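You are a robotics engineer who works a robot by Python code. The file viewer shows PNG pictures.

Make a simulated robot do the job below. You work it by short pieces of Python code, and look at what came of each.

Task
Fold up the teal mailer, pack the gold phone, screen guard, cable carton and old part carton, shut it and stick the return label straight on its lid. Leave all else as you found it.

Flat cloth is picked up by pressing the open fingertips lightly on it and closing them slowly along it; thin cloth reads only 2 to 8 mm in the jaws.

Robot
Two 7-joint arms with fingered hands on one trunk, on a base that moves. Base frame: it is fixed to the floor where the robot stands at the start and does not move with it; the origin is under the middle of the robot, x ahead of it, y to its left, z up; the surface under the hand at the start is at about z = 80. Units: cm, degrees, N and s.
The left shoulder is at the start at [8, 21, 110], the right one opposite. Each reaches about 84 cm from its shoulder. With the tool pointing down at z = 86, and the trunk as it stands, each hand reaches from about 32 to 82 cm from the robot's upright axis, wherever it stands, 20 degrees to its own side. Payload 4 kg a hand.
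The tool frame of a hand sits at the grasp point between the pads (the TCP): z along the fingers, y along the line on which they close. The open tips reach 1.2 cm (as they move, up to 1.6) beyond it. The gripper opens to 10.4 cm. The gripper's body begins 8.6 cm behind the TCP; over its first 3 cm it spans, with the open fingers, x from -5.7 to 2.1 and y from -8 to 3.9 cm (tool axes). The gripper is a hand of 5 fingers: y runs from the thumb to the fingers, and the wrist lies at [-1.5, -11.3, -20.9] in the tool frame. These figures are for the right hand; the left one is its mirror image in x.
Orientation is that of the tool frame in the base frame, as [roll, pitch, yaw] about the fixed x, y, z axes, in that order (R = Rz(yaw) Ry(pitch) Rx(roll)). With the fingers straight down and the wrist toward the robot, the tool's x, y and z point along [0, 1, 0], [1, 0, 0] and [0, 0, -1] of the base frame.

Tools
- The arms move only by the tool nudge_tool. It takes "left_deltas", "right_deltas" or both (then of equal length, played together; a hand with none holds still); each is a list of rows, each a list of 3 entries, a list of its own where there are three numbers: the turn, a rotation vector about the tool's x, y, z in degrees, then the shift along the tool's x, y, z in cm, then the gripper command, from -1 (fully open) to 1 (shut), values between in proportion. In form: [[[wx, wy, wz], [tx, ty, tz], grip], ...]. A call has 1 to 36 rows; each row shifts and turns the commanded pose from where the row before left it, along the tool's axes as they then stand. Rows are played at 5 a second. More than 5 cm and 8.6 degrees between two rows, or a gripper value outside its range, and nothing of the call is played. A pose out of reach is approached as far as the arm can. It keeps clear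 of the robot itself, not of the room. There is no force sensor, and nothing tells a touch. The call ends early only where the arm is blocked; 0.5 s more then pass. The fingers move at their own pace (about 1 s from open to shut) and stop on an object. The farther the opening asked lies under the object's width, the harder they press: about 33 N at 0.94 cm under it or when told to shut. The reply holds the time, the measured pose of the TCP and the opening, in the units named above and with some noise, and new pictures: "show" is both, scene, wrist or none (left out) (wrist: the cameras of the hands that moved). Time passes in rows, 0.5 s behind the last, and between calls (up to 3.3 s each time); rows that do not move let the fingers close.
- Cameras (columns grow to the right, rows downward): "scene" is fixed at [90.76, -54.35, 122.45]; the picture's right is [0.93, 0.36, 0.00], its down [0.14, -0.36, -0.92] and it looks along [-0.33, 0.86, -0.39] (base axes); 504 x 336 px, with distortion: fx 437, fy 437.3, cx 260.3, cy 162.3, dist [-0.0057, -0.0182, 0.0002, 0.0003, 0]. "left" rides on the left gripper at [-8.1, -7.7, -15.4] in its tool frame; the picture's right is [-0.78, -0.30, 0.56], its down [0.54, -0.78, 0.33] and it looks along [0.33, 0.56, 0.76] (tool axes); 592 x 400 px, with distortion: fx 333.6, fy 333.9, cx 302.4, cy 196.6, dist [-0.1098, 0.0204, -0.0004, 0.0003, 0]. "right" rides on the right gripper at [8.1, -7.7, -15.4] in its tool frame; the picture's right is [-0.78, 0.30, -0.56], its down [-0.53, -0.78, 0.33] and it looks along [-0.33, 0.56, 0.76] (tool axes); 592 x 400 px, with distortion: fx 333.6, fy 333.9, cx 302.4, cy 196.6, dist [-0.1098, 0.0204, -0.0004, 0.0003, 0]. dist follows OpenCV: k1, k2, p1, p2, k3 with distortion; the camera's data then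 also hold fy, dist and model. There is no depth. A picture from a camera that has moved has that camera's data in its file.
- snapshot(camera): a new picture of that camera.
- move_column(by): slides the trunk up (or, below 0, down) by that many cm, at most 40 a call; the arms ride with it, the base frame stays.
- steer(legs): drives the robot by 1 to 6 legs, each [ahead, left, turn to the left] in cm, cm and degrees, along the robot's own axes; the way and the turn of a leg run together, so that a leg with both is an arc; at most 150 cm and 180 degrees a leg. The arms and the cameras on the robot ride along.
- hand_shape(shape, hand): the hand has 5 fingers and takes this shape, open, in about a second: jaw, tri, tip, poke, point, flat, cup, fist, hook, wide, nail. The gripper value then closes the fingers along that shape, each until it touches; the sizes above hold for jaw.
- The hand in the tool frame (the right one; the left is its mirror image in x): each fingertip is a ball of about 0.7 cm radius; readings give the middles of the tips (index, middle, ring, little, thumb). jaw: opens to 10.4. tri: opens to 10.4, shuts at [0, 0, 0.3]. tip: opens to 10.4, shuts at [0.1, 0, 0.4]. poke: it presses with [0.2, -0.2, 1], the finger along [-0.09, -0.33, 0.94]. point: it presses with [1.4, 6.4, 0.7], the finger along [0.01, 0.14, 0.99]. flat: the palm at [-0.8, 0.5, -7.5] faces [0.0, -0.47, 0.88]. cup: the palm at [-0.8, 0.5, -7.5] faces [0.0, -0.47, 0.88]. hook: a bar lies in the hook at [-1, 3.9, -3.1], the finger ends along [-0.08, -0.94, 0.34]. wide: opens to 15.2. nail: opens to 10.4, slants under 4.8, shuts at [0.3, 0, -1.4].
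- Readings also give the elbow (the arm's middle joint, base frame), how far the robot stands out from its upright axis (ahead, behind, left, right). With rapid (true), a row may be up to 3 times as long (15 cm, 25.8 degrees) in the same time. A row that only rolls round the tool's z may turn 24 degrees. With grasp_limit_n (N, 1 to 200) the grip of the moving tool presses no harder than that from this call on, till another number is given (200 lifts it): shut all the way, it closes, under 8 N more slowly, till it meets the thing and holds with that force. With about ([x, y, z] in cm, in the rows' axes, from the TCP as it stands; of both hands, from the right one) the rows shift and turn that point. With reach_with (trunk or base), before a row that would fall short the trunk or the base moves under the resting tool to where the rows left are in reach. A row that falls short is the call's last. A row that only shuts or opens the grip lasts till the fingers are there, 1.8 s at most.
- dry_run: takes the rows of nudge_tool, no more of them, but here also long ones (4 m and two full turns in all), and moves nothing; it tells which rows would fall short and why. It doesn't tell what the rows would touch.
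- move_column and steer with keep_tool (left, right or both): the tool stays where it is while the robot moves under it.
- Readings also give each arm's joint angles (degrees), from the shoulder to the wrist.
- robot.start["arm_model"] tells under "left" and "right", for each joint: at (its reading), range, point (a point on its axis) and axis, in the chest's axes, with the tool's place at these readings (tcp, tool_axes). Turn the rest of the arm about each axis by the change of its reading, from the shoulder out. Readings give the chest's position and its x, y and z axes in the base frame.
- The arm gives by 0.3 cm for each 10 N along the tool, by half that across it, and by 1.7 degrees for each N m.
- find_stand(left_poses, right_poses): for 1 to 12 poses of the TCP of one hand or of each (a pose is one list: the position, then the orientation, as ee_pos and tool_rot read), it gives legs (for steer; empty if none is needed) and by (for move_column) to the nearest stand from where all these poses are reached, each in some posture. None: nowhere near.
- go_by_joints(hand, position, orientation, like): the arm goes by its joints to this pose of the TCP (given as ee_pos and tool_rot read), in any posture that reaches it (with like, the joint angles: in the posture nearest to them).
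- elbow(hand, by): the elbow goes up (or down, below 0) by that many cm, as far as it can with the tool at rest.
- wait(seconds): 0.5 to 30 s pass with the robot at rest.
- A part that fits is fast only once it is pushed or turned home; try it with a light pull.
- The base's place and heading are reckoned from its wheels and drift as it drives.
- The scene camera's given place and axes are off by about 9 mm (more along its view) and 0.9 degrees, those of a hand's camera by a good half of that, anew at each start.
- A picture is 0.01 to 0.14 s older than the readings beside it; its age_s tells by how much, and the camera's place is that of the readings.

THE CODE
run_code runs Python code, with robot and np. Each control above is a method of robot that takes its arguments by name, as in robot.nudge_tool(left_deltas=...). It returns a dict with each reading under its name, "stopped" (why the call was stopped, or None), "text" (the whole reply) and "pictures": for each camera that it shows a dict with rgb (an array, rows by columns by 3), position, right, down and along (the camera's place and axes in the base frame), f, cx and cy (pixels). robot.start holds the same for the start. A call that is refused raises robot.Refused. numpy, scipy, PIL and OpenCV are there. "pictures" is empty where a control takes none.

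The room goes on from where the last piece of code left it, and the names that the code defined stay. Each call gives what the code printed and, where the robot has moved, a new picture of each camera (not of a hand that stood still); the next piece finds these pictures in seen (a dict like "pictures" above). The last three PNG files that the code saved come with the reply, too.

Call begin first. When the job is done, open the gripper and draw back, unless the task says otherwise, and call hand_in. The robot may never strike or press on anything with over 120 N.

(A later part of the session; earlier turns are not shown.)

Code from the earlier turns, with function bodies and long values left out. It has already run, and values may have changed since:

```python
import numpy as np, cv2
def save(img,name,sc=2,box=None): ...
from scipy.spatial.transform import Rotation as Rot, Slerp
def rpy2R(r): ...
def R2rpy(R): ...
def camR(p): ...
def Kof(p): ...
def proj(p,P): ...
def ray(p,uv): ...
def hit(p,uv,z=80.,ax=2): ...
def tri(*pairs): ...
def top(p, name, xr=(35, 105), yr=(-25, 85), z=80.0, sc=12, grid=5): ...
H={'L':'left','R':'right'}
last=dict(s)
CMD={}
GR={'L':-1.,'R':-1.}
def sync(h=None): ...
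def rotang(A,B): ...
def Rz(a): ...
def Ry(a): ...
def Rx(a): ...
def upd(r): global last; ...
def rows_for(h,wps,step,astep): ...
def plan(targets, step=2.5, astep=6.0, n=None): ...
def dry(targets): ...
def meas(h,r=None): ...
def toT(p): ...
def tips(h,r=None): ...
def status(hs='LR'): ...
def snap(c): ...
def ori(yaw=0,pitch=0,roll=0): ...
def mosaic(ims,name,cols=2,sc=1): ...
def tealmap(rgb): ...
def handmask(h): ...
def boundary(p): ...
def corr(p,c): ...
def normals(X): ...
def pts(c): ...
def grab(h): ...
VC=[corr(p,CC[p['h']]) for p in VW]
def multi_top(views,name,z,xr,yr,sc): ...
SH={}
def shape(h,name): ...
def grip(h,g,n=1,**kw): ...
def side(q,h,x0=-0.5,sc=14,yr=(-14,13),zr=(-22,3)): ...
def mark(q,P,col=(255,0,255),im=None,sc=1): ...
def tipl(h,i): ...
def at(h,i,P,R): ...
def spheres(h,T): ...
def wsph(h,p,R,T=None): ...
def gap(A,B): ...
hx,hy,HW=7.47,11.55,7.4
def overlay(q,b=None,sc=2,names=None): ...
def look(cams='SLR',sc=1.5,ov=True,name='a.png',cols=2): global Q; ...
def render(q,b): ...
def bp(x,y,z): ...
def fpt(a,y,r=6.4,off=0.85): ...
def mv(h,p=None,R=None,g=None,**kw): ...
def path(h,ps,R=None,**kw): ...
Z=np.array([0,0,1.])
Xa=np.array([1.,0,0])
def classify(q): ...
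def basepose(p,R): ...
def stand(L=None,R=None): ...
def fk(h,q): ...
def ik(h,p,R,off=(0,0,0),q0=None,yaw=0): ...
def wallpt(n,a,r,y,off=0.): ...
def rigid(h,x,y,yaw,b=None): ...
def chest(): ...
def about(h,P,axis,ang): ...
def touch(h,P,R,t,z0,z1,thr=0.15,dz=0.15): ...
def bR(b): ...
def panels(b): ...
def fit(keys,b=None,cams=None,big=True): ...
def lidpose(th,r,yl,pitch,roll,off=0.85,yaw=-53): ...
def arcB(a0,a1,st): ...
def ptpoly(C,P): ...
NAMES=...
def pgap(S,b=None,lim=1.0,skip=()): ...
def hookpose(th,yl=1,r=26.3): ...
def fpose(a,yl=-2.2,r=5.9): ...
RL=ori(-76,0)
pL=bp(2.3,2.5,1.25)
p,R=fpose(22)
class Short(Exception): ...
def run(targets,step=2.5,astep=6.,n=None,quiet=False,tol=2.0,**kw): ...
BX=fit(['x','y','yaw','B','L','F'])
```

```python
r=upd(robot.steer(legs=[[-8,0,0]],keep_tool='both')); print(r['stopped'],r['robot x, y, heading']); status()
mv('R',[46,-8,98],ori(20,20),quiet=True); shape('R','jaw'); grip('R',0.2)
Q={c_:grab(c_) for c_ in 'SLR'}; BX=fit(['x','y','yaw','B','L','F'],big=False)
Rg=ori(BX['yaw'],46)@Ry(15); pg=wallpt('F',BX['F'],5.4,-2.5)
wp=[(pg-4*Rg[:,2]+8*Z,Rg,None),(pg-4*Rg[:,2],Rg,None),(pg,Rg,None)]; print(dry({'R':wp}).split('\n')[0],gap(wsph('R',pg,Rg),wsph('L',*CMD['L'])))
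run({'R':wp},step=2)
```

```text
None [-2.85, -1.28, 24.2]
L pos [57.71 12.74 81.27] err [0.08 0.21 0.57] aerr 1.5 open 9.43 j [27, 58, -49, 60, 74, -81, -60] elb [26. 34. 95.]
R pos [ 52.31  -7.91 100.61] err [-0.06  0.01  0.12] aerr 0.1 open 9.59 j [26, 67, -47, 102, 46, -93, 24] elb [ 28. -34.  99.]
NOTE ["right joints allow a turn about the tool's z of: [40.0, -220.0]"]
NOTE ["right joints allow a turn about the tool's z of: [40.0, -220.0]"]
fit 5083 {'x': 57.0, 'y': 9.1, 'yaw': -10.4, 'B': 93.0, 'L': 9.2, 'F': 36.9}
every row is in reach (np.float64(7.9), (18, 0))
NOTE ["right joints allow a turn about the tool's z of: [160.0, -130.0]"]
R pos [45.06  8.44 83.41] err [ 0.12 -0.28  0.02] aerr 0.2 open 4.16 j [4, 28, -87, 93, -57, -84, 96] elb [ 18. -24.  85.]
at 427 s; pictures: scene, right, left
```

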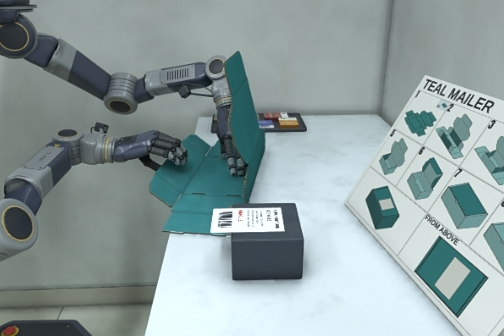

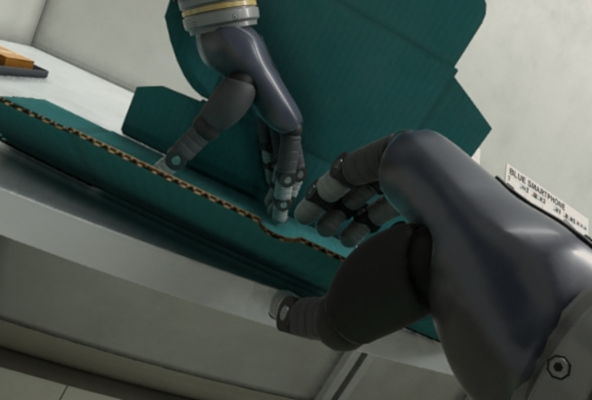

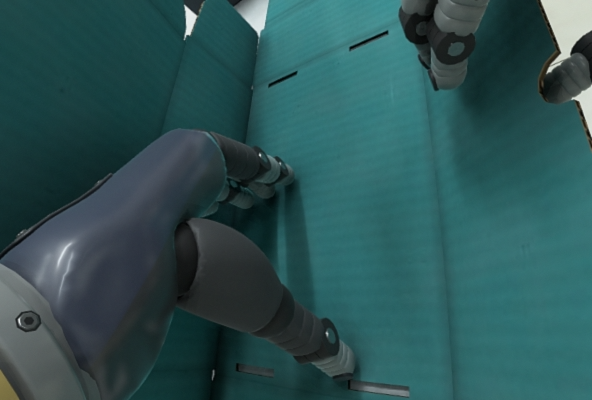

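```python
_run0=run
def run(targets,step=2.5,astep=6.,n=None,quiet=False,tol=2.0,**kw):
    out,poses=plan(targets,step,astep,n)
    N=len(next(iter(out.values())))
    for i in range(0,N,36):
        r=upd(robot.nudge_tool(**{H[h]+'_deltas':out[h][i:i+36] for h in out},**kw))
        for h in out:
            pj,Rj,gj=poses[h][min(i+36,N)-1]; CMD[h]=(pj,Rj); GR[h]=gj
        extra=[l for l in r['text'].split('\n') if (':' not in l[:32] or any(w in l for w in('short','reach','blocked'))) and 'joints allow' not in l]
        bad=r['stopped'] or any(np.linalg.norm(meas(h)[0]-CMD[h][0])>tol or rotang(meas(h)[1],CMD[h][1])>8 for h in out)
        if extra: print('NOTE',extra)
        if bad or any('short' in l for l in extra):
            print('STOPPED',r['stopped']); status(list(out))
            for h in out: sync(h)
            raise Short()
    if not quiet: status(list(out))
    return True
grip('R',1); upd(robot.wait(seconds=0.5))
run({'L':[(CMD['L'][0]+np.array([-1,0,3]),None,None),([54,24,90],ori(-60,0),None),([50,26,100],ori(-25,20),None)]},step=2,quiet=True)
p,R=rigid('R',58,11.5,5); mv('R',p,R,step=0.4,astep=1); BX.update(x=58,y=11.5,yaw=5,B=100)
Q={c_:grab(c_) for c_ in 'SLR'}; BX=fit(['x','y','yaw','B','L'],cams='SL')
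RL=ori(-10,25); tL=tipl('L',1)
def lp(th): return (wallpt('B',th,19,3,-0.9)-RL@tL,RL,None)
run({'L':[lp(th) for th in range(122,61,-5)]},step=2)
Q={c_:grab(c_) for c_ in 'SLR'}; BX.update(B=65,L=0); BX=fit(['x','y','yaw','B','L'],cams='SL'); im1=overlay(Q['S'],sc=1)
run({'L':[lp(th) for th in range(67,125,5)]+[([48,27,100],ori(-25,15),None)]},step=2)
Q={c_:grab(c_) for c_ in 'SLR'}; BX.update(B=82,L=4); BX=fit(['x','y','yaw','B','L','DL','T'],cams='SL'); mosaic([im1,overlay(Q['S'],sc=1)],'a.png')
```

```text
R pos [46.54  7.75 83.45] err [ 0.07 -0.24  0.06] aerr 0.3 open 0.0 j [28, 32, -103, 100, -53, -62, 96] elb [ 18. -30.  87.]
fit 1518 {'x': 58.1, 'y': 9.0, 'yaw': -6.1, 'B': 93.3, 'L': 10.8}
L pos [68.1  10.85 95.95] err [-0.17  0.63  0.76] aerr 1.7 open 9.94 j [21, 56, -45, 83, 18, -61, 25] elb [27. 31. 94.]
fit 2910 {'x': 58.2, 'y': 9.7, 'yaw': -0.9, 'B': 61.8, 'L': 3.5}
L pos [ 47.65  27.55 100.17] err [-0.35  0.55  0.17] aerr 1.9 open 9.98 j [59, 51, -34, 112, 63, -92, -7] elb [16. 40. 92.]
fit 1656 {'x': 58.2, 'y': 9.6, 'yaw': -0.9, 'B': 74.8, 'L': 4.2, 'DL': 28.4, 'T': 6.1}
at 446 s; pictures: scene, right, left, a.png
```

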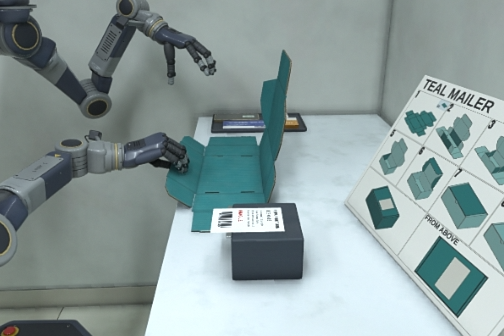

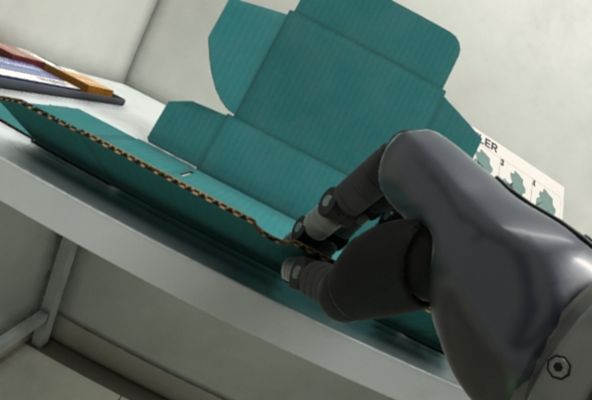

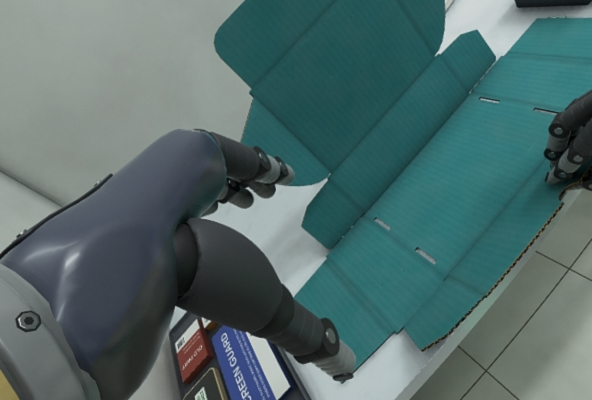

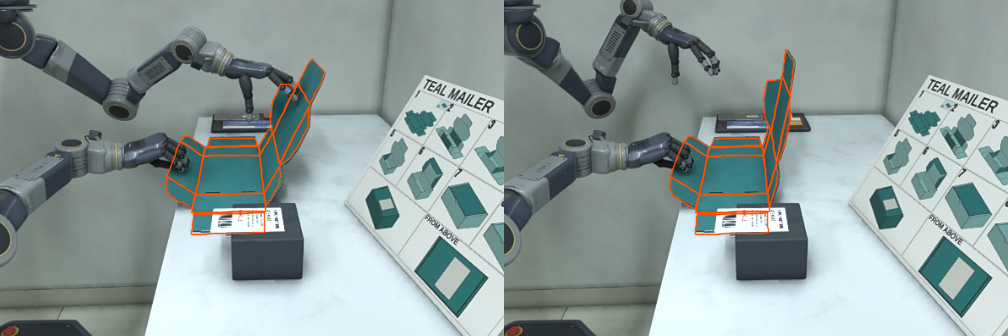

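```python
def resync(h,k=4):
    P=[];Rs=[]
    for i in range(k):
        upd(robot.snapshot(camera='scene')) if False else None
        r=upd(robot.wait(seconds=0.5)); p,R=meas(h);P.append(p);Rs.append(R)
    CMD[h]=(np.mean(P,0),Rot.from_matrix(np.array(Rs)).mean().as_matrix())
resync('L',3)
mv('R',CMD['R'][0]+np.array([0.3,2.2,0]),step=0.4,quiet=True)
grip('R',0.2); p,R=CMD['R']; mv('R',p-6*R[:,2]-2*Xa,quiet=True); shape('R','point'); grip('R',1); tR=tipl('R',0)
BX.update(y=11.5); Q={c_:grab(c_) for c_ in 'SLR'}; BX=fit(['x','y','yaw','F','B'],cams='SL')
RL=ori(-72,0); pL=bp(2.3,2.5,1.25)
print(pgap(wsph('L',pL,RL),dict(BX,F=148),1.,('base',)))
wp=[(*fpose(a),None) for a in [24]+list(range(28,149,12))]
print(dry({'R':wp}).split('\n')[0]); print(dry({'L':[(bp(-2,6,10),RL,-1),(pL,RL,-1)]}).split('\n')[0])
run({'L':[(bp(-3,14,14),ori(-60,0),-1),(bp(0,3,6),RL,-1),(pL+1.2*Z,RL,-1)]},step=3,quiet=True); mv('L',pL-0.7*Z,step=0.6)
run({'R':[(*fpose(a),None) for a in range(22,107,6)]},step=1.2,astep=4)
Q={c_:grab(c_) for c_ in 'SLR'}; BX.update(F=104); BX=fit(['x','y','yaw','B','F'],cams='SL'); look('SL',sc=1)
```

```text
fit 1379 {'x': 58.6, 'y': 10.8, 'yaw': -5.8, 'F': 34.2, 'B': 76.7}
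{'F': (-0.3, 'th3'), 'B': (-1.0, 'lt4'), 'L': (-0.3, 'lt2')}
every row is in reach
every row is in reach
L pos [61.03 13.19 81.27] err [-0.13  0.13  0.57] aerr 1.2 open 9.91 j [22, 62, -45, 50, 72, -79, -62] elb [28. 32. 96.]
R pos [47.16  5.95 83.04] err [-0.07 -0.21  0.24] aerr 0.6 open 9.61 j [26, 44, -98, 106, -21, -64, 72] elb [ 22. -32.  90.]
fit 4234 {'x': 59.8, 'y': 11.1, 'yaw': -5.7, 'B': 76.3, 'F': 98.9}
at 464 s; pictures: scene, right, left, a.png
```

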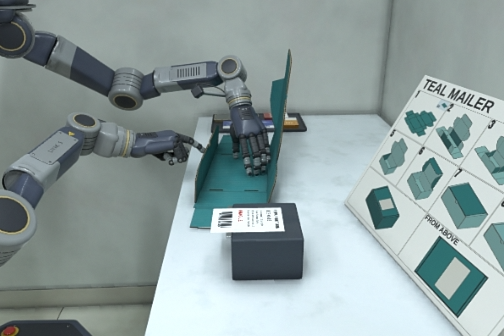

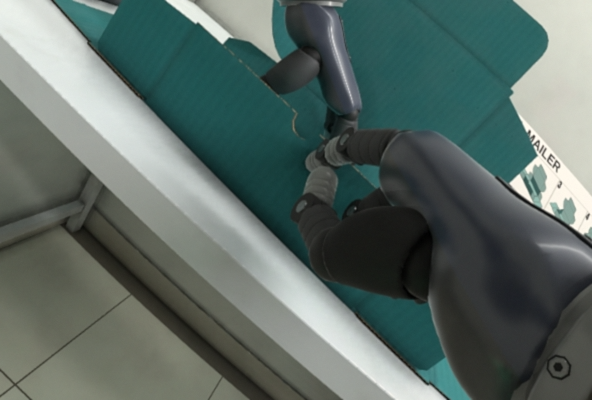

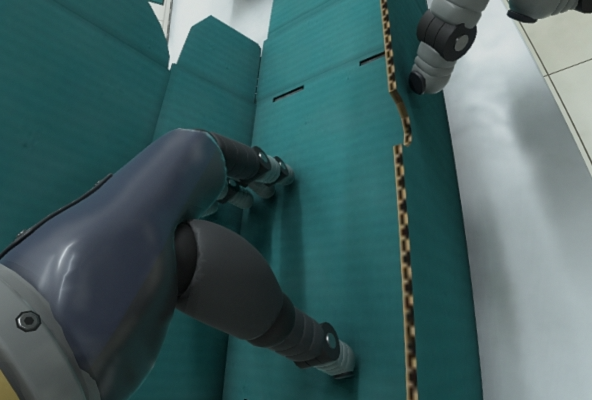

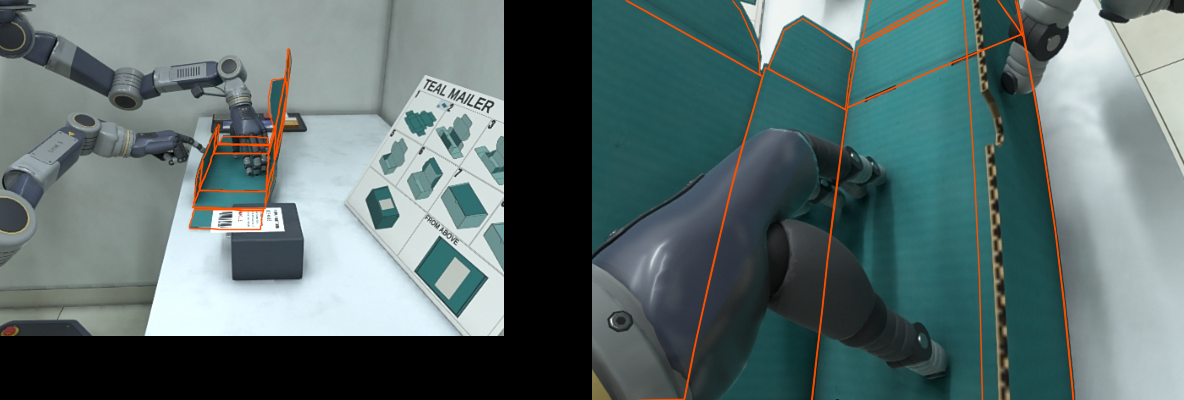

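```python
run({'R':[(*fpose(a),None) for a in range(98,124,5)]},step=1.2,astep=4,quiet=True)
Q={c_:grab(c_) for c_ in 'SLR'}; BX.update(F=120); BX=fit(['x','y','yaw','B','F'],cams='SL',big=False)
pl=CMD['L'][0]; Rl=CMD['L'][1]
As=list(range(126,143,4))
run({'R':[(*fpose(a),None) for a in As],'L':[(pl+Xa*0.9*(i+1)/len(As),Rz(-5*(i+1)/len(As))@Rl,None) for i in range(len(As))]},step=1.2,astep=4)
Q={c_:grab(c_) for c_ in 'SLR'}; BX.update(F=138); BX=fit(['x','y','yaw','B','F'],cams='SL',big=False); look('SL',sc=1)
```

```text
fit 2923 {'x': 59.8, 'y': 11.2, 'yaw': -5.6, 'B': 76.5, 'F': 122.2}
R pos [51.09  5.91 82.38] err [-0.22 -0.13  0.42] aerr 1.1 open 0.0 j [21, 51, -90, 98, -4, -62, 67] elb [ 26. -31.  93.]
L pos [61.99 13.19 81.19] err [-0.07  0.14  0.49] aerr 1.5 open 9.31 j [19, 65, -44, 40, 75, -81, -69] elb [30. 30. 98.]
fit 2528 {'x': 60.0, 'y': 11.5, 'yaw': -5.9, 'B': 73.4, 'F': 136.9}
at 475 s; pictures: scene, right, left, a.png
```

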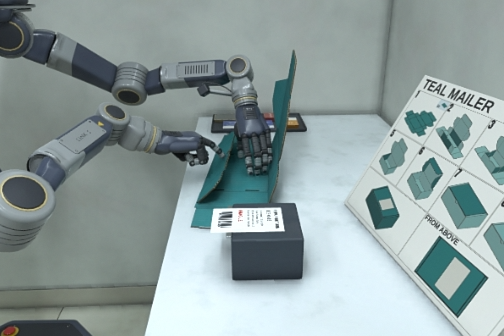

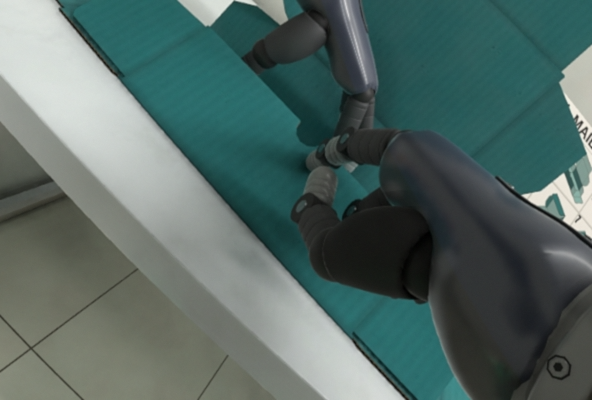

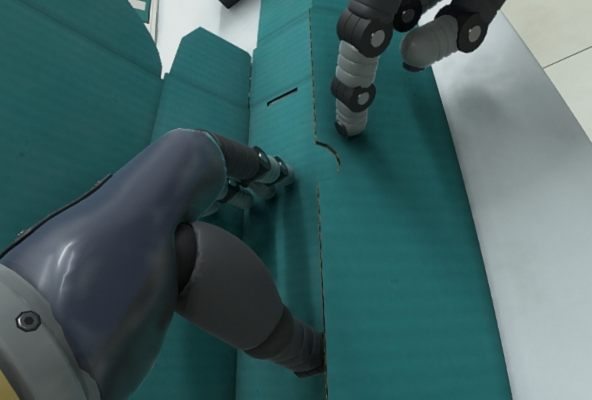

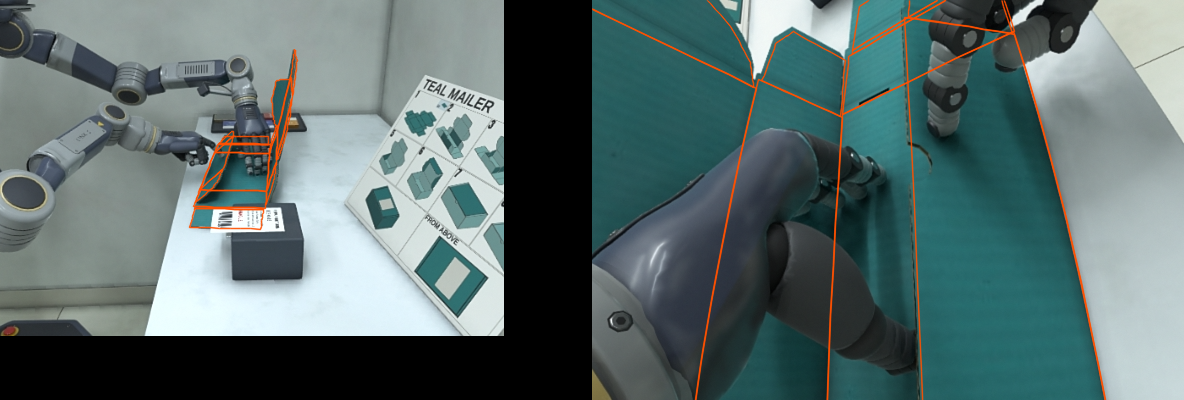

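```python
run({'R':[(*fpose(a),None) for a in range(136,59,-8)]},step=1.5,astep=4,quiet=True)
mv('R',CMD['R'][0]+np.array([0,-10,12]),ori(25,15),quiet=True)
Q={c_:grab(c_) for c_ in 'SLR'}; BX.update(F=90); BX=fit(['x','y','yaw','B','L','F']); look('LR',sc=1)
```

```text
fit 6106 {'x': 60.0, 'y': 10.7, 'yaw': -5.7, 'B': 72.3, 'L': 8.3, 'F': 110.5}
at 487 s; pictures: scene, right, a.png
```

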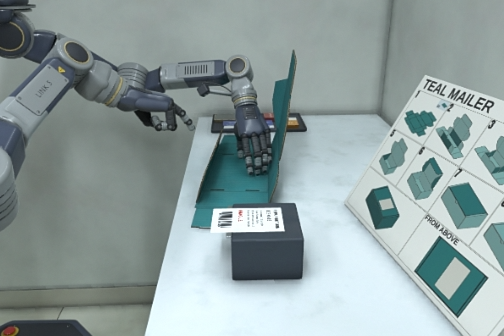

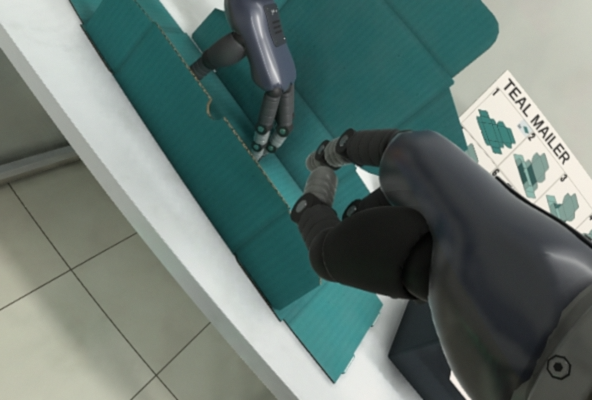

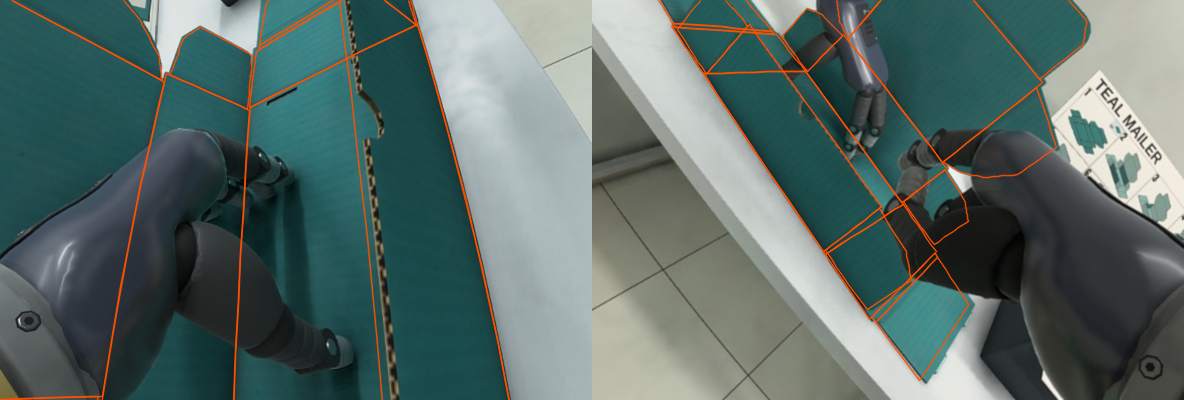

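```python
r=upd(robot.steer(legs=[[6,0,0]],keep_tool='both')); print(r['stopped'],r['robot x, y, heading']); status()
Q={c_:grab(c_) for c_ in 'SLR'}; BX=fit(['x','y','yaw','B','F'],big=False)
R=ori(50,0)
def fin(a): return (wallpt('F',a,6.0,-8.5,-0.85)-R@tR,R,None)
print([ (pgap(wsph('R',*fin(a)[:2]),dict(BX,F=min(a,108)),0.3),gap(wsph('R',*fin(a)[:2]),wsph('L',*meas('L')))[0]) for a in(122,100,76)])
def earpose(h,n,a,r=5.2,z=4.3,yaw=None,pitch=12,wall=90):
    sx=-1 if n[0]=='F' else 1; sy=1 if n[1]=='L' else -1; ar=np.radians(a)
    d=np.array([-sx*np.sin(ar),sy*np.cos(ar)]); nrm=np.array([sx*np.cos(ar),sy*np.sin(ar)])
    xy=np.array([sx*(hx+z/np.tan(np.radians(wall))),sy*11.25])+r*d+0.87*nrm
    if yaw is None: yaw=np.interp(a,[0,130],[25,62]) if sx<0 else np.interp(a,[0,60,130],[75,62,42])
    R=ori(BX['yaw']-sy*yaw,pitch); return bp(xy[0],xy[1],z)-R@tipl(h,0),R
for n in('FR','BR'):
    for a in(-15,0,45,90,130):
        p,R_=earpose('R',n,a); S=wsph('R',p,R_); b=dict(BX,F=90,B=85 if a>0 else 75,FR=95); b[n]=max(a,0)
        print(n,a,p,ik('R',p,R_)[:2],gap(S,wsph('L',*meas('L')))[0],pgap(S,b,0.5),pgap(wsph('L',*meas('L')),b,0.5,('base','B','L')))
```

```text
None [3.04, 1.45, 23.8]
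L pos [62.2  13.09 81.37] err [0.13 0.03 0.67] aerr 1.2 open 10.36 j [29, 56, -48, 64, 72, -84, -60] elb [32. 34. 94.]
R pos [45.3  -2.81 92.91] err [ 0.26 -0.28 -0.02] aerr 0.2 open 0.0 j [36, 66, -84, 132, 28, -85, 60] elb [ 32. -39. 100.]
fit 5313 {'x': 60.2, 'y': 10.6, 'yaw': -5.7, 'B': 72.9, 'F': 110.3}
[({'F': (-0.2, 'th5'), 'FR': (-0.0, 'th5')}, np.float64(6.3)), ({'F': (-0.3, 'ix4')}, np.float64(8.0)), ({'F': (0.1, 'ix5')}, np.float64(10.2))]
FR -15 [43.68 -7.64 83.08] (0.0, [54, 61, -111, 131, 11, -73, 66]) 16.3 {} {}
FR 0 [44.95 -8.17 83.08] (0.0, [55, 61, -109, 130, 13, -71, 63]) 15.7 {'FR': (-0.0, 'ix5')} {}
FR 45 [49.81 -8.76 83.08] (0.0, [58, 65, -102, 119, 33, -51, 40]) 12.7 {'FR': (0.0, 'ix5')} {}
FR 90 [53.35 -6.46 83.08] (0.0, [52, 64, -93, 107, 54, -46, 13]) 8.7 {'FR': (-0.0, 'ix5')} {}
FR 130 [54.16 -3.44 83.08] (0.0, [45, 56, -83, 99, 64, -53, -10]) 6.3 {'FR': (-0.0, 'ix4')} {}
BR -15 [ 67.31 -12.49  83.08] (0.0, [26, 60, -47, 53, 82, -74, -62]) 12.0 {'BR': (-0.5, 'ix4')} {}
BR 0 [ 65.96 -12.76  83.08] (0.0, [29, 58, -49, 57, 82, -74, -61]) 12.0 {'BR': (-0.6, 'ix5')} {}
BR 45 [ 61.1  -11.22  83.08] (0.0, [41, 52, -62, 80, 76, -65, -39]) 10.6 {'BR': (-0.4, 'ix4')} {}
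BR 90 [58.13 -7.07 83.08] (0.0, [46, 58, -81, 95, 62, -51, -6]) 7.3 {'BR': (-0.0, 'ix5')} {}
BR 130 [58.13 -2.87 83.08] (0.0, [38, 64, -89, 98, 42, -50, 29]) 3.7 {'FR': (-0.1, 'th5'), 'BR': (0.2, 'ix5')} {}
at 491 s; pictures: scene, left
```

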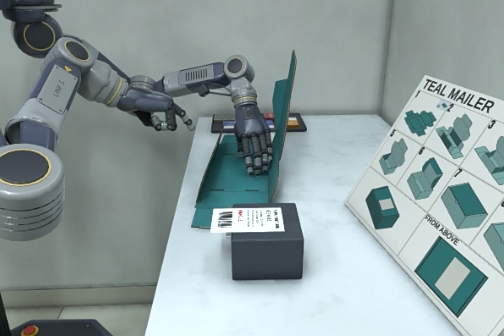

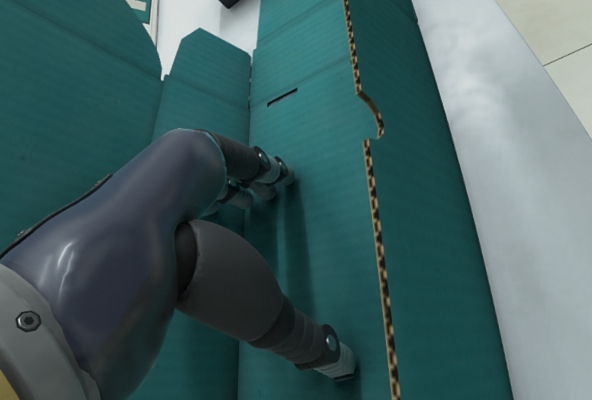

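```python
R=ori(50,0)
def fin(a): return (wallpt('F',a,6.2,-8.3,-0.85)-R@tR,R,None)
run({'R':[(fin(122)[0]+5*Z,R,None)]+[fin(a) for a in range(122,73,-6)]},step=2,quiet=True)
run({'R':[fin(a) for a in (85,95,108)]+[(fin(108)[0]+6*Z,R,None),(bp(-6,-20,14),ori(45,10),None)]},step=2,quiet=True)
mv('L',CMD['L'][0]+2*Z,quiet=True); resync('L',3)
RL=ori(-78,0); pL=bp(0.2,3.2,1.25)
mv('L',pL+1.2*Z,RL,step=0.7,quiet=True); mv('L',pL-0.6*Z,step=0.6)
Q={c_:grab(c_) for c_ in 'SLR'}; BX.update(F=90,B=78); BX=fit(['x','y','yaw','B','L','F']); look('LR',sc=1)
```

```text
L pos [60.9  13.93 81.25] err [0.15 0.13 0.45] aerr 0.9 open 9.62 j [31, 54, -48, 68, 71, -86, -60] elb [31. 34. 93.]
fit 5490 {'x': 60.1, 'y': 10.2, 'yaw': -8.1, 'B': 72.8, 'L': 9.5, 'F': 96.6}
at 509 s; pictures: scene, right, left, a.png
```

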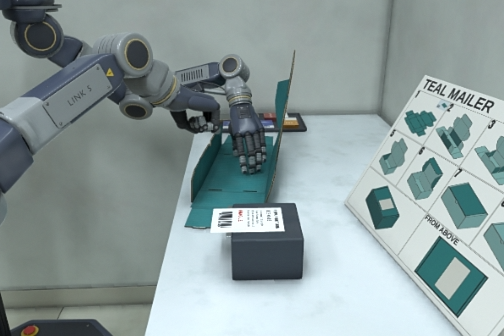

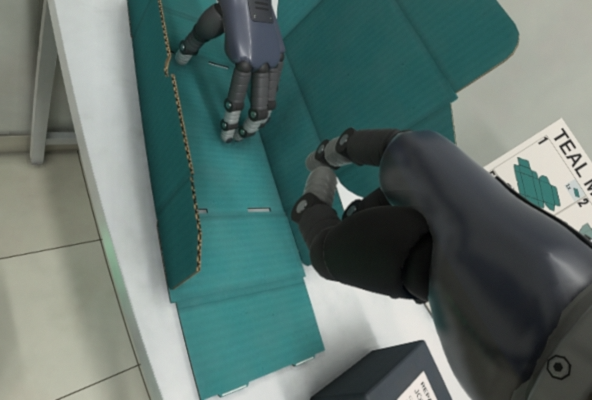

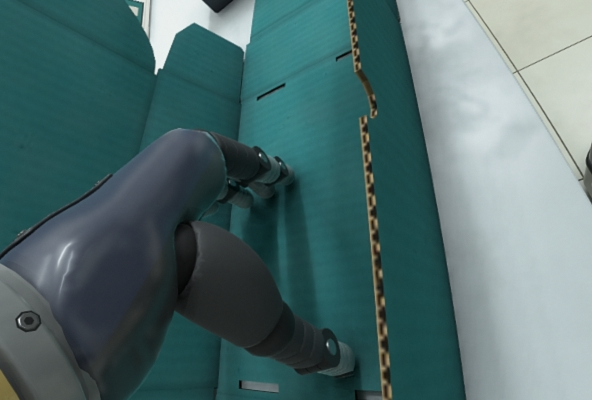

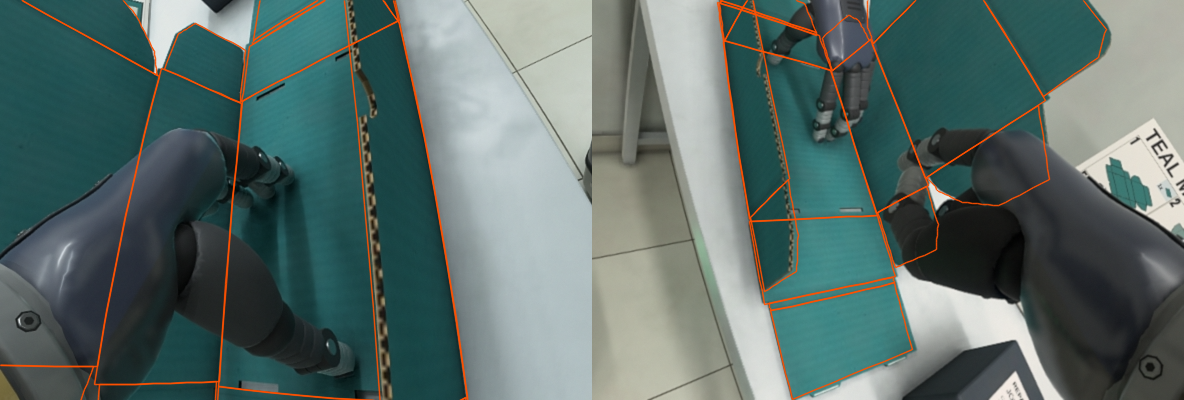

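```python
mv('L',CMD['L'][0]-0.25*Z,quiet=True)
def ep(n,a,**kw):
    return (*earpose('R',n,a,wall=np.interp(a,[0,35],[73,88]) if n[0]=='B' else 92,**kw),None)
p,R,_=ep('BR',-18)
wp=[(bp(2,-30,14)-0*Z,R,None),(p+np.array([0,-5,3]),R,None),(p,R,None)]
print([pgap(wsph('R',a,b),BX,0.5) for a,b,_ in wp],[np.round(wsph('R',a,b)[:,:3].min(0)) for a,b,_ in wp])
DISP=(np.array([57.5,-34,80]),np.array([71.5,-19.5,89.2]))
def boxgap(S,B): 
    d=np.linalg.norm(np.maximum(np.maximum(B[0]-S[:,:3],S[:,:3]-B[1]),0),axis=1)-S[:,3]; return round(float(d.min()),1),NAMES[d.argmin()]
print([boxgap(wsph('R',a,b),DISP) for a,b,_ in wp+[ep('BR',a) for a in(0,30,60)]])
print(tri((VC[1],(341,212)),(VC[-1],(297,204))) if False else '', hit(grab('S'),[(232,279),(302,278)],80), hit(VC[1],[(257,271)],80))
q=grab('S'); print(hit(q,[(232,238),(303,238),(296,204)],88),hit(q,[(232,238),(303,238),(296,204)],89))
```

```text
[{}, {}, {}] [array([ 46., -35.,  95.]), array([ 56., -33.,  87.]), array([ 56., -28.,  84.])]
[(7.1, 'th2'), (-1.0, 'th2'), (0.7, 'tb1'), (0.4, 'tb1'), (1.5, 'tb1'), (3.3, 'palm')]
 [[ 58.66 -31.48  80.  ]
 [ 69.64 -31.9   80.  ]] [[ 59.07 -20.48  80.  ]]
[[ 58.87 -32.31  88.  ]
 [ 69.35 -32.96  88.  ]
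 [ 69.75 -22.27  88.  ]] [[ 58.9  -33.9   89.  ]
 [ 69.08 -34.53  89.  ]
 [ 69.47 -24.15  89.  ]]
at 513 s; pictures: scene
```

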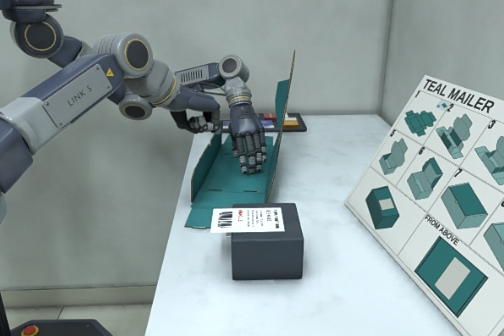

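```python
DISP=(np.array([55,-32,80]),np.array([70,-20.3,87.8]))
p,R,_=ep('BR',-14)
wp=[(p+np.array([-9,-4,8]),R,None),(p+np.array([0,-3,6]),R,None),(p+np.array([0,-1,1.5]),R,None),(p,R,None)]
print([pgap(wsph('R',a,b),BX,0.5) for a,b,_ in wp],[boxgap(wsph('R',a,b),DISP) for a,b,_ in wp])
run({'R':wp},step=2.5)
run({'R':[ep('BR',a) for a in range(-6,67,8)]},step=1.2,astep=4)
Q={c_:grab(c_) for c_ in 'SLR'}; BX.update(BR=60,B=85); BX=fit(['x','y','yaw','B','L','BR']); look('LR',sc=1)
```

```text
[{}, {}, {}, {'BR': (0.5, 'ix4')}] [(5.5, 'th2'), (4.0, 'th2'), (2.6, 'th1'), (2.1, 'tb1')]
R pos [ 67.55 -13.92  83.33] err [ 0.07 -0.46  0.11] aerr 0.3 open 9.6 j [34, 67, -67, 55, 99, -64, -61] elb [ 33. -38.  99.]
R pos [ 58.79 -10.46  83.27] err [ 0.16 -0.49  0.05] aerr 0.4 open 9.6 j [50, 60, -81, 92, 74, -51, -21] elb [ 26. -42.  96.]
fit 6298 {'x': 60.1, 'y': 10.3, 'yaw': -8.6, 'B': 90.5, 'L': 11.0, 'BR': 64.0}
at 519 s; pictures: scene, right, left, a.png
```

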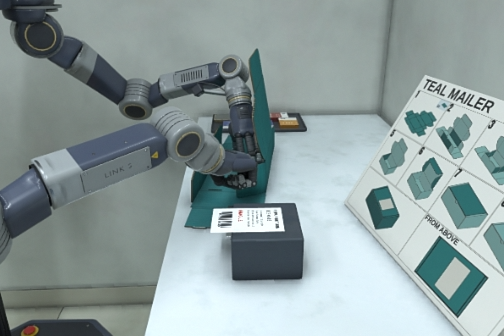

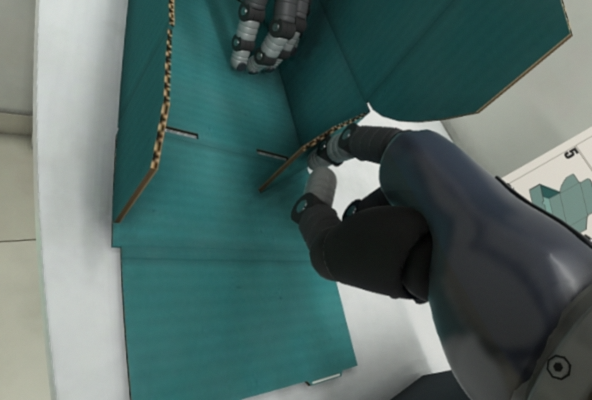

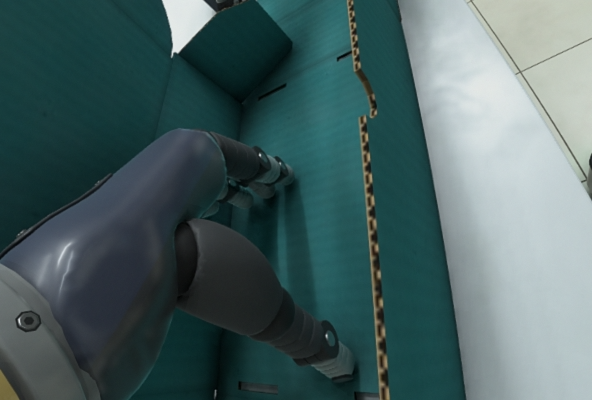

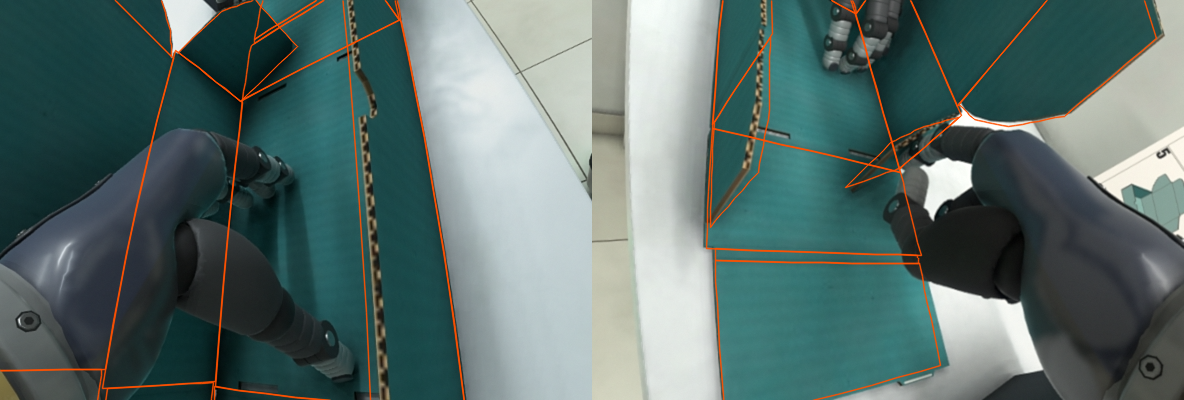

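```python
BX['F']=91
def ep(n,a,**kw):
    return (*earpose('R',n,a,wall=np.interp(a,[0,35],[73,90]) if n[0]=='B' else 91,**kw),None)
run({'R':[ep('BR',a) for a in range(74,135,6)]},step=1.2,astep=4); q1=grab('L')
run({'R':[ep('BR',a) for a in range(126,55,-10)]},step=1.5,astep=4,quiet=True)
mv('R',CMD['R'][0]+np.array([-3,-3,7]),quiet=True); resync('R',3)
Q={c_:grab(c_) for c_ in 'SLR'}; BX.update(BR=95); BX=fit(['x','y','yaw','B','L'],big=False); mosaic([q1['rgb'],overlay(Q['L'],sc=1),overlay(Q['R'],sc=1)],'a.png',cols=3)
```

```text
R pos [57.81 -3.3  83.16] err [ 0.33 -0.37  0.18] aerr 0.6 open 9.6 j [39, 53, -81, 101, 34, -57, 24] elb [ 28. -38.  93.]
fit 6654 {'x': 60.1, 'y': 10.1, 'yaw': -8.4, 'B': 77.1, 'L': 19.6}
at 533 s; pictures: scene, right, left, a.png
```

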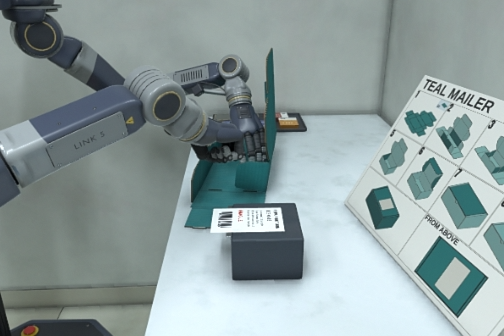

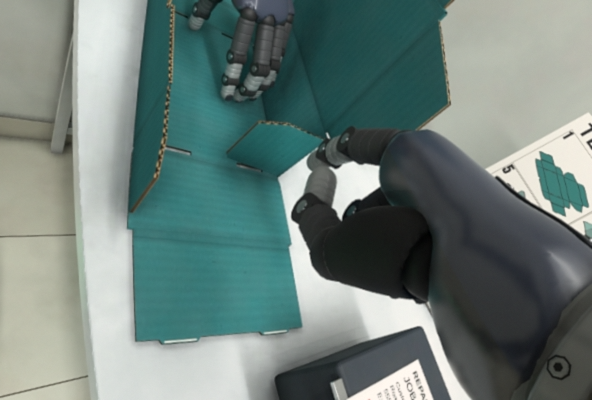

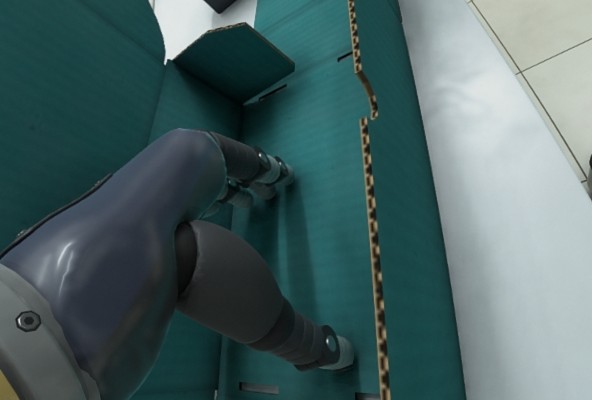

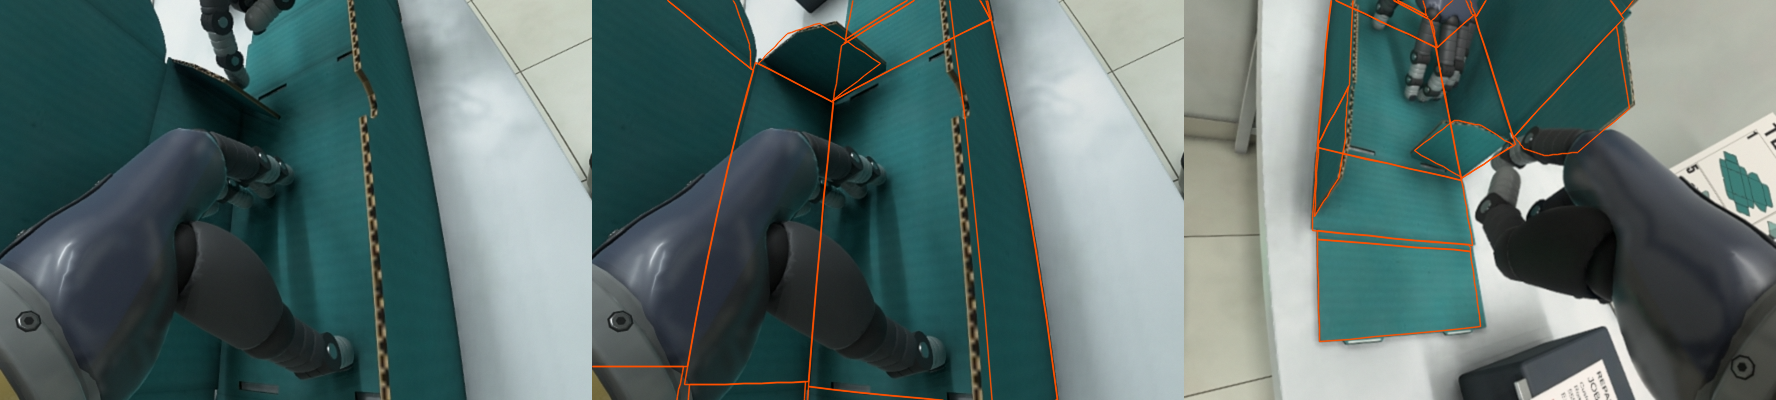

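```python
BX.update(B=81,L=13,F=92)
p,R,_=ep('FR',-14)
wp=[(p+np.array([2,-2,8]),R,None),(p+np.array([-0.5,0,4]),R,None),(p,R,None)]
print(dry({'R':wp+[ep('FR',a) for a in(0,60,130)]}).split('\n')[0])
run({'R':wp},step=2.5)
run({'R':[ep('FR',a) for a in range(-6,134,6)]},step=1.2,astep=4); q1=grab('L')
run({'R':[ep('FR',a) for a in range(126,55,-10)]},step=1.5,astep=4,quiet=True)
mv('R',CMD['R'][0]+np.array([0,-3,9]),ori(40,10),quiet=True)
Q={c_:grab(c_) for c_ in 'SLR'}; BX.update(FR=95); BX=fit(['x','y','yaw','B','L'],big=False); mosaic([q1['rgb'],overlay(Q['R'],sc=1)],'a.png')
```

```text
every row is in reach
R pos [42.86 -7.44 83.25] err [-0.    0.06  0.09] aerr 0.5 open 9.6 j [56, 53, -112, 133, 4, -78, 64] elb [ 23. -42.  94.]
R pos [53.43 -3.56 83.23] err [0.02 0.02 0.07] aerr 0.3 open 0.01 j [44, 82, -106, 103, 65, -28, 15] elb [ 31. -43. 108.]
fit 5353 {'x': 61.0, 'y': 9.9, 'yaw': 2.2, 'B': 87.7, 'L': 2.2}
at 551 s; pictures: scene, right, left, a.png
```

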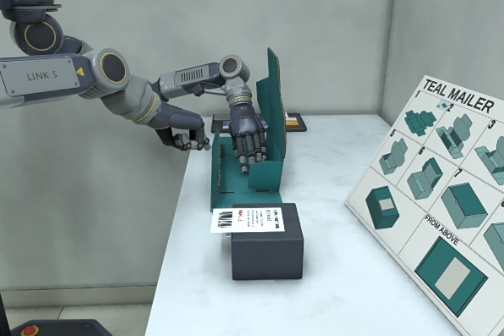

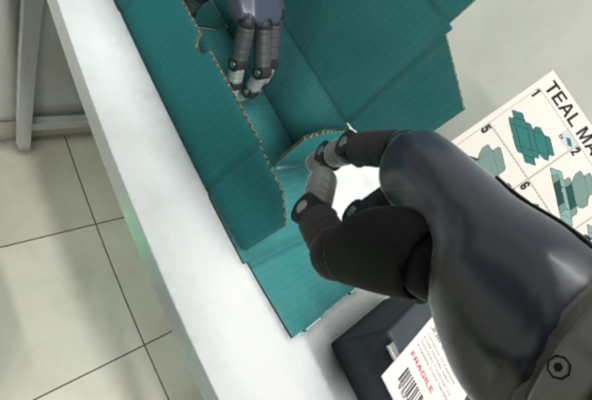

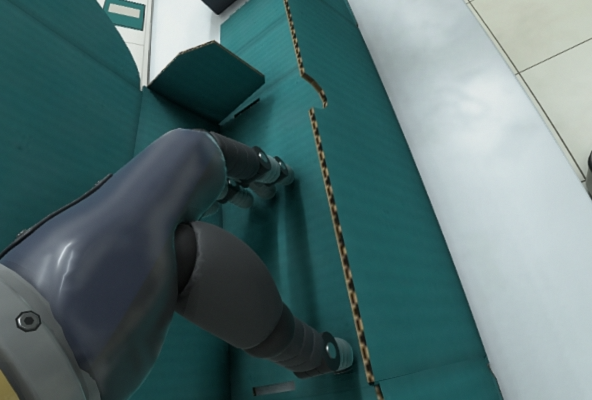

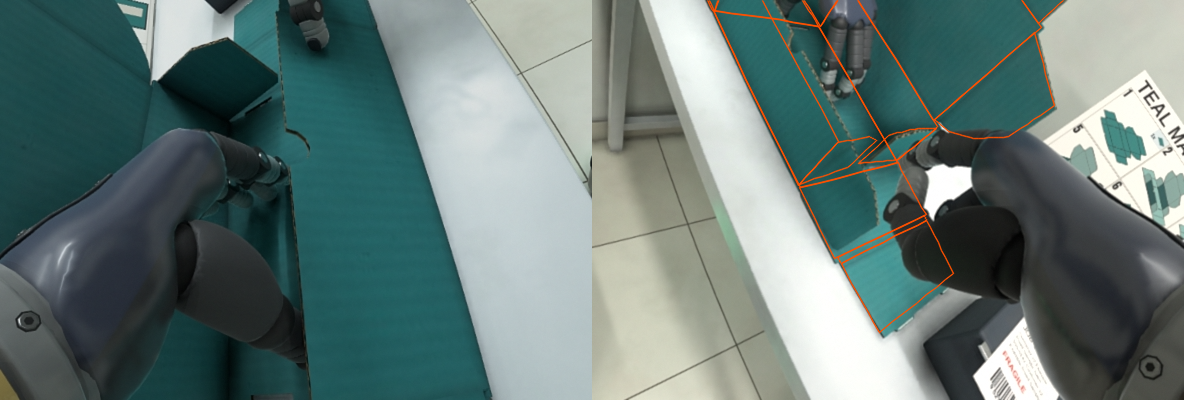

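```python
BX.update(FR=8,F=104,B=84,L=8); BX=fit(['x','y','yaw','B','L','F'],big=False)
mv('L',CMD['L'][0]+1.6*Z,quiet=True)
RL=ori(-72,0); pL=bp(-0.3,1.0,1.25); print(pgap(wsph('L',pL,RL),dict(BX,FR=130,F=90),1,('base',)))
mv('L',pL+1.0*Z,RL,step=0.7,quiet=True); mv('L',pL-0.6*Z,step=0.6)
for a in(-14,0,45,90,130):
    p,R_,_=ep('FR',a,z=1.7,r=5.5); S=wsph('R',p,R_); print(a,gap(S,wsph('L',pL,RL))[0],pgap(S,dict(BX,F=91,FR=max(a,0)),0.5))
p,R,_=ep('FR',-14,z=1.7,r=5.5)
run({'R':[(p+np.array([-1,-1,10]),R,None),(p+np.array([-0.5,0,4]),R,None),(p,R,None)]},step=2.5,quiet=True)
run({'R':[ep('FR',a,z=1.7,r=5.5) for a in(-2,12,26,40,54,68,82)]},step=3,astep=8)
Q={c_:grab(c_) for c_ in 'SLR'}; BX.update(FR=75,F=92); BX=fit(['x','y','yaw','B','L','F'],big=False); look('LR',sc=1)
```

```text
fit 4650 {'x': 61.0, 'y': 9.6, 'yaw': 2.0, 'B': 83.8, 'L': 8.4, 'F': 106.1}
{}
L pos [60.73 10.78 81.26] err [0.04 0.16 0.46] aerr 0.9 open 10.28 j [29, 52, -49, 72, 67, -82, -50] elb [30. 33. 92.]
-14 13.9 {}
0 13.4 {'FR': (-0.0, 'ix5')}
45 10.4 {'FR': (0.0, 'ix5')}
90 6.2 {'FR': (-0.0, 'ix5')}
130 3.4 {'FR': (-0.0, 'ix5')}
R pos [56.59 -9.   80.65] err [ 0.02 -0.03  0.08] aerr 0.5 open 9.61 j [37, 103, -132, 95, 71, 2, 30] elb [ 33. -40. 120.]
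fit 7128 {'x': 63.6, 'y': 10.9, 'yaw': 15.7, 'B': 97.8, 'L': -12.5, 'F': 76.6}
at 562 s; pictures: scene, right, left, a.png
```

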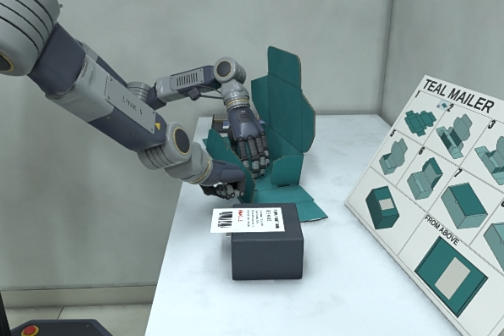

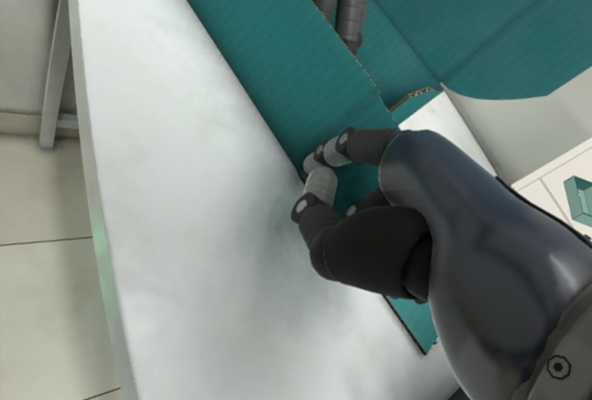

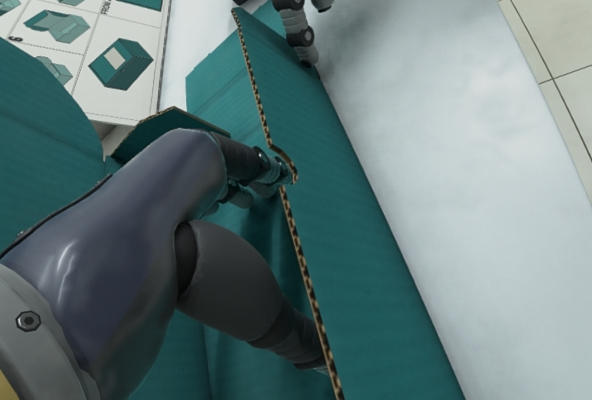

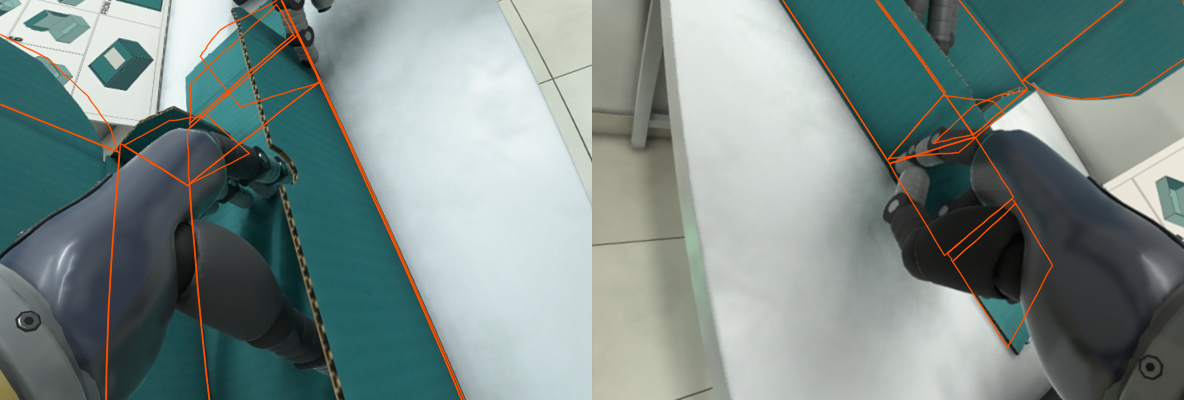

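```python
p,R=CMD['R']; run({'R':[(p+np.array([-4,-2,2]),R,None),(np.array([46,-12,93]),ori(35,12),None)]},step=2.5,quiet=True)
r=upd(robot.elbow(hand='right',by=-18)); status('R')
Q={c_:grab(c_) for c_ in 'SLR'}; BX.update(F=104,FR=5,B=85,L=8); BX=fit(['x','y','yaw','B','L','F']); look('LR',sc=1)
def holdpose(h,b,xl=-6.0,yl=3.0,lean=10):
    sg=1 if h=='L' else -1
    R=Rz(b['yaw'])@Ry(-lean)@ori(-sg*87,0); T=np.array(SH['jaw'][-1][0]); T[:,0]*=-sg
    mid=(T[0]+T[4])/2; P=np.array([b['x'],b['y'],80.15])+Rz(b['yaw'])@np.array([-hx+0.95,sg*yl,0.87])
    return P-R@mid,R
b=dict(BX,x=58.5,y=11.5,yaw=7,F=75,FR=130); p,R=holdpose('L',b); S=wsph('L',p,R); print(ik('L',p,R),pgap(S,b,1),(np.array(last['left_fingertips'])@R.T+p))
```

```text
R pos [ 45.91 -11.92  92.81] err [-0.09  0.08 -0.19] aerr 0.4 open 9.61 j [66, 68, -81, 132, 56, -66, 27] elb [ 20. -47. 101.]
fit 3357 {'x': 63.6, 'y': 10.6, 'yaw': 15.9, 'B': 84.5, 'L': 7.6, 'F': 98.3}
(0.0, [48, 38, -56, 98, 62, -88, -57], [24.0, 35.0, 87.0], [48.0, 25.0, 102.0]) {'base': (-0.0, 'ix5'), 'F': (-0.2, 'th2'), 'FL': (1.0, 'th2')} [[52.35  7.78 80.97]
 [53.97  7.97 81.25]
 [55.59  8.3  81.94]
 [56.71  8.7  84.02]
 [50.9  19.38 81.2 ]]
at 571 s; pictures: scene, right, left, a.png
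```

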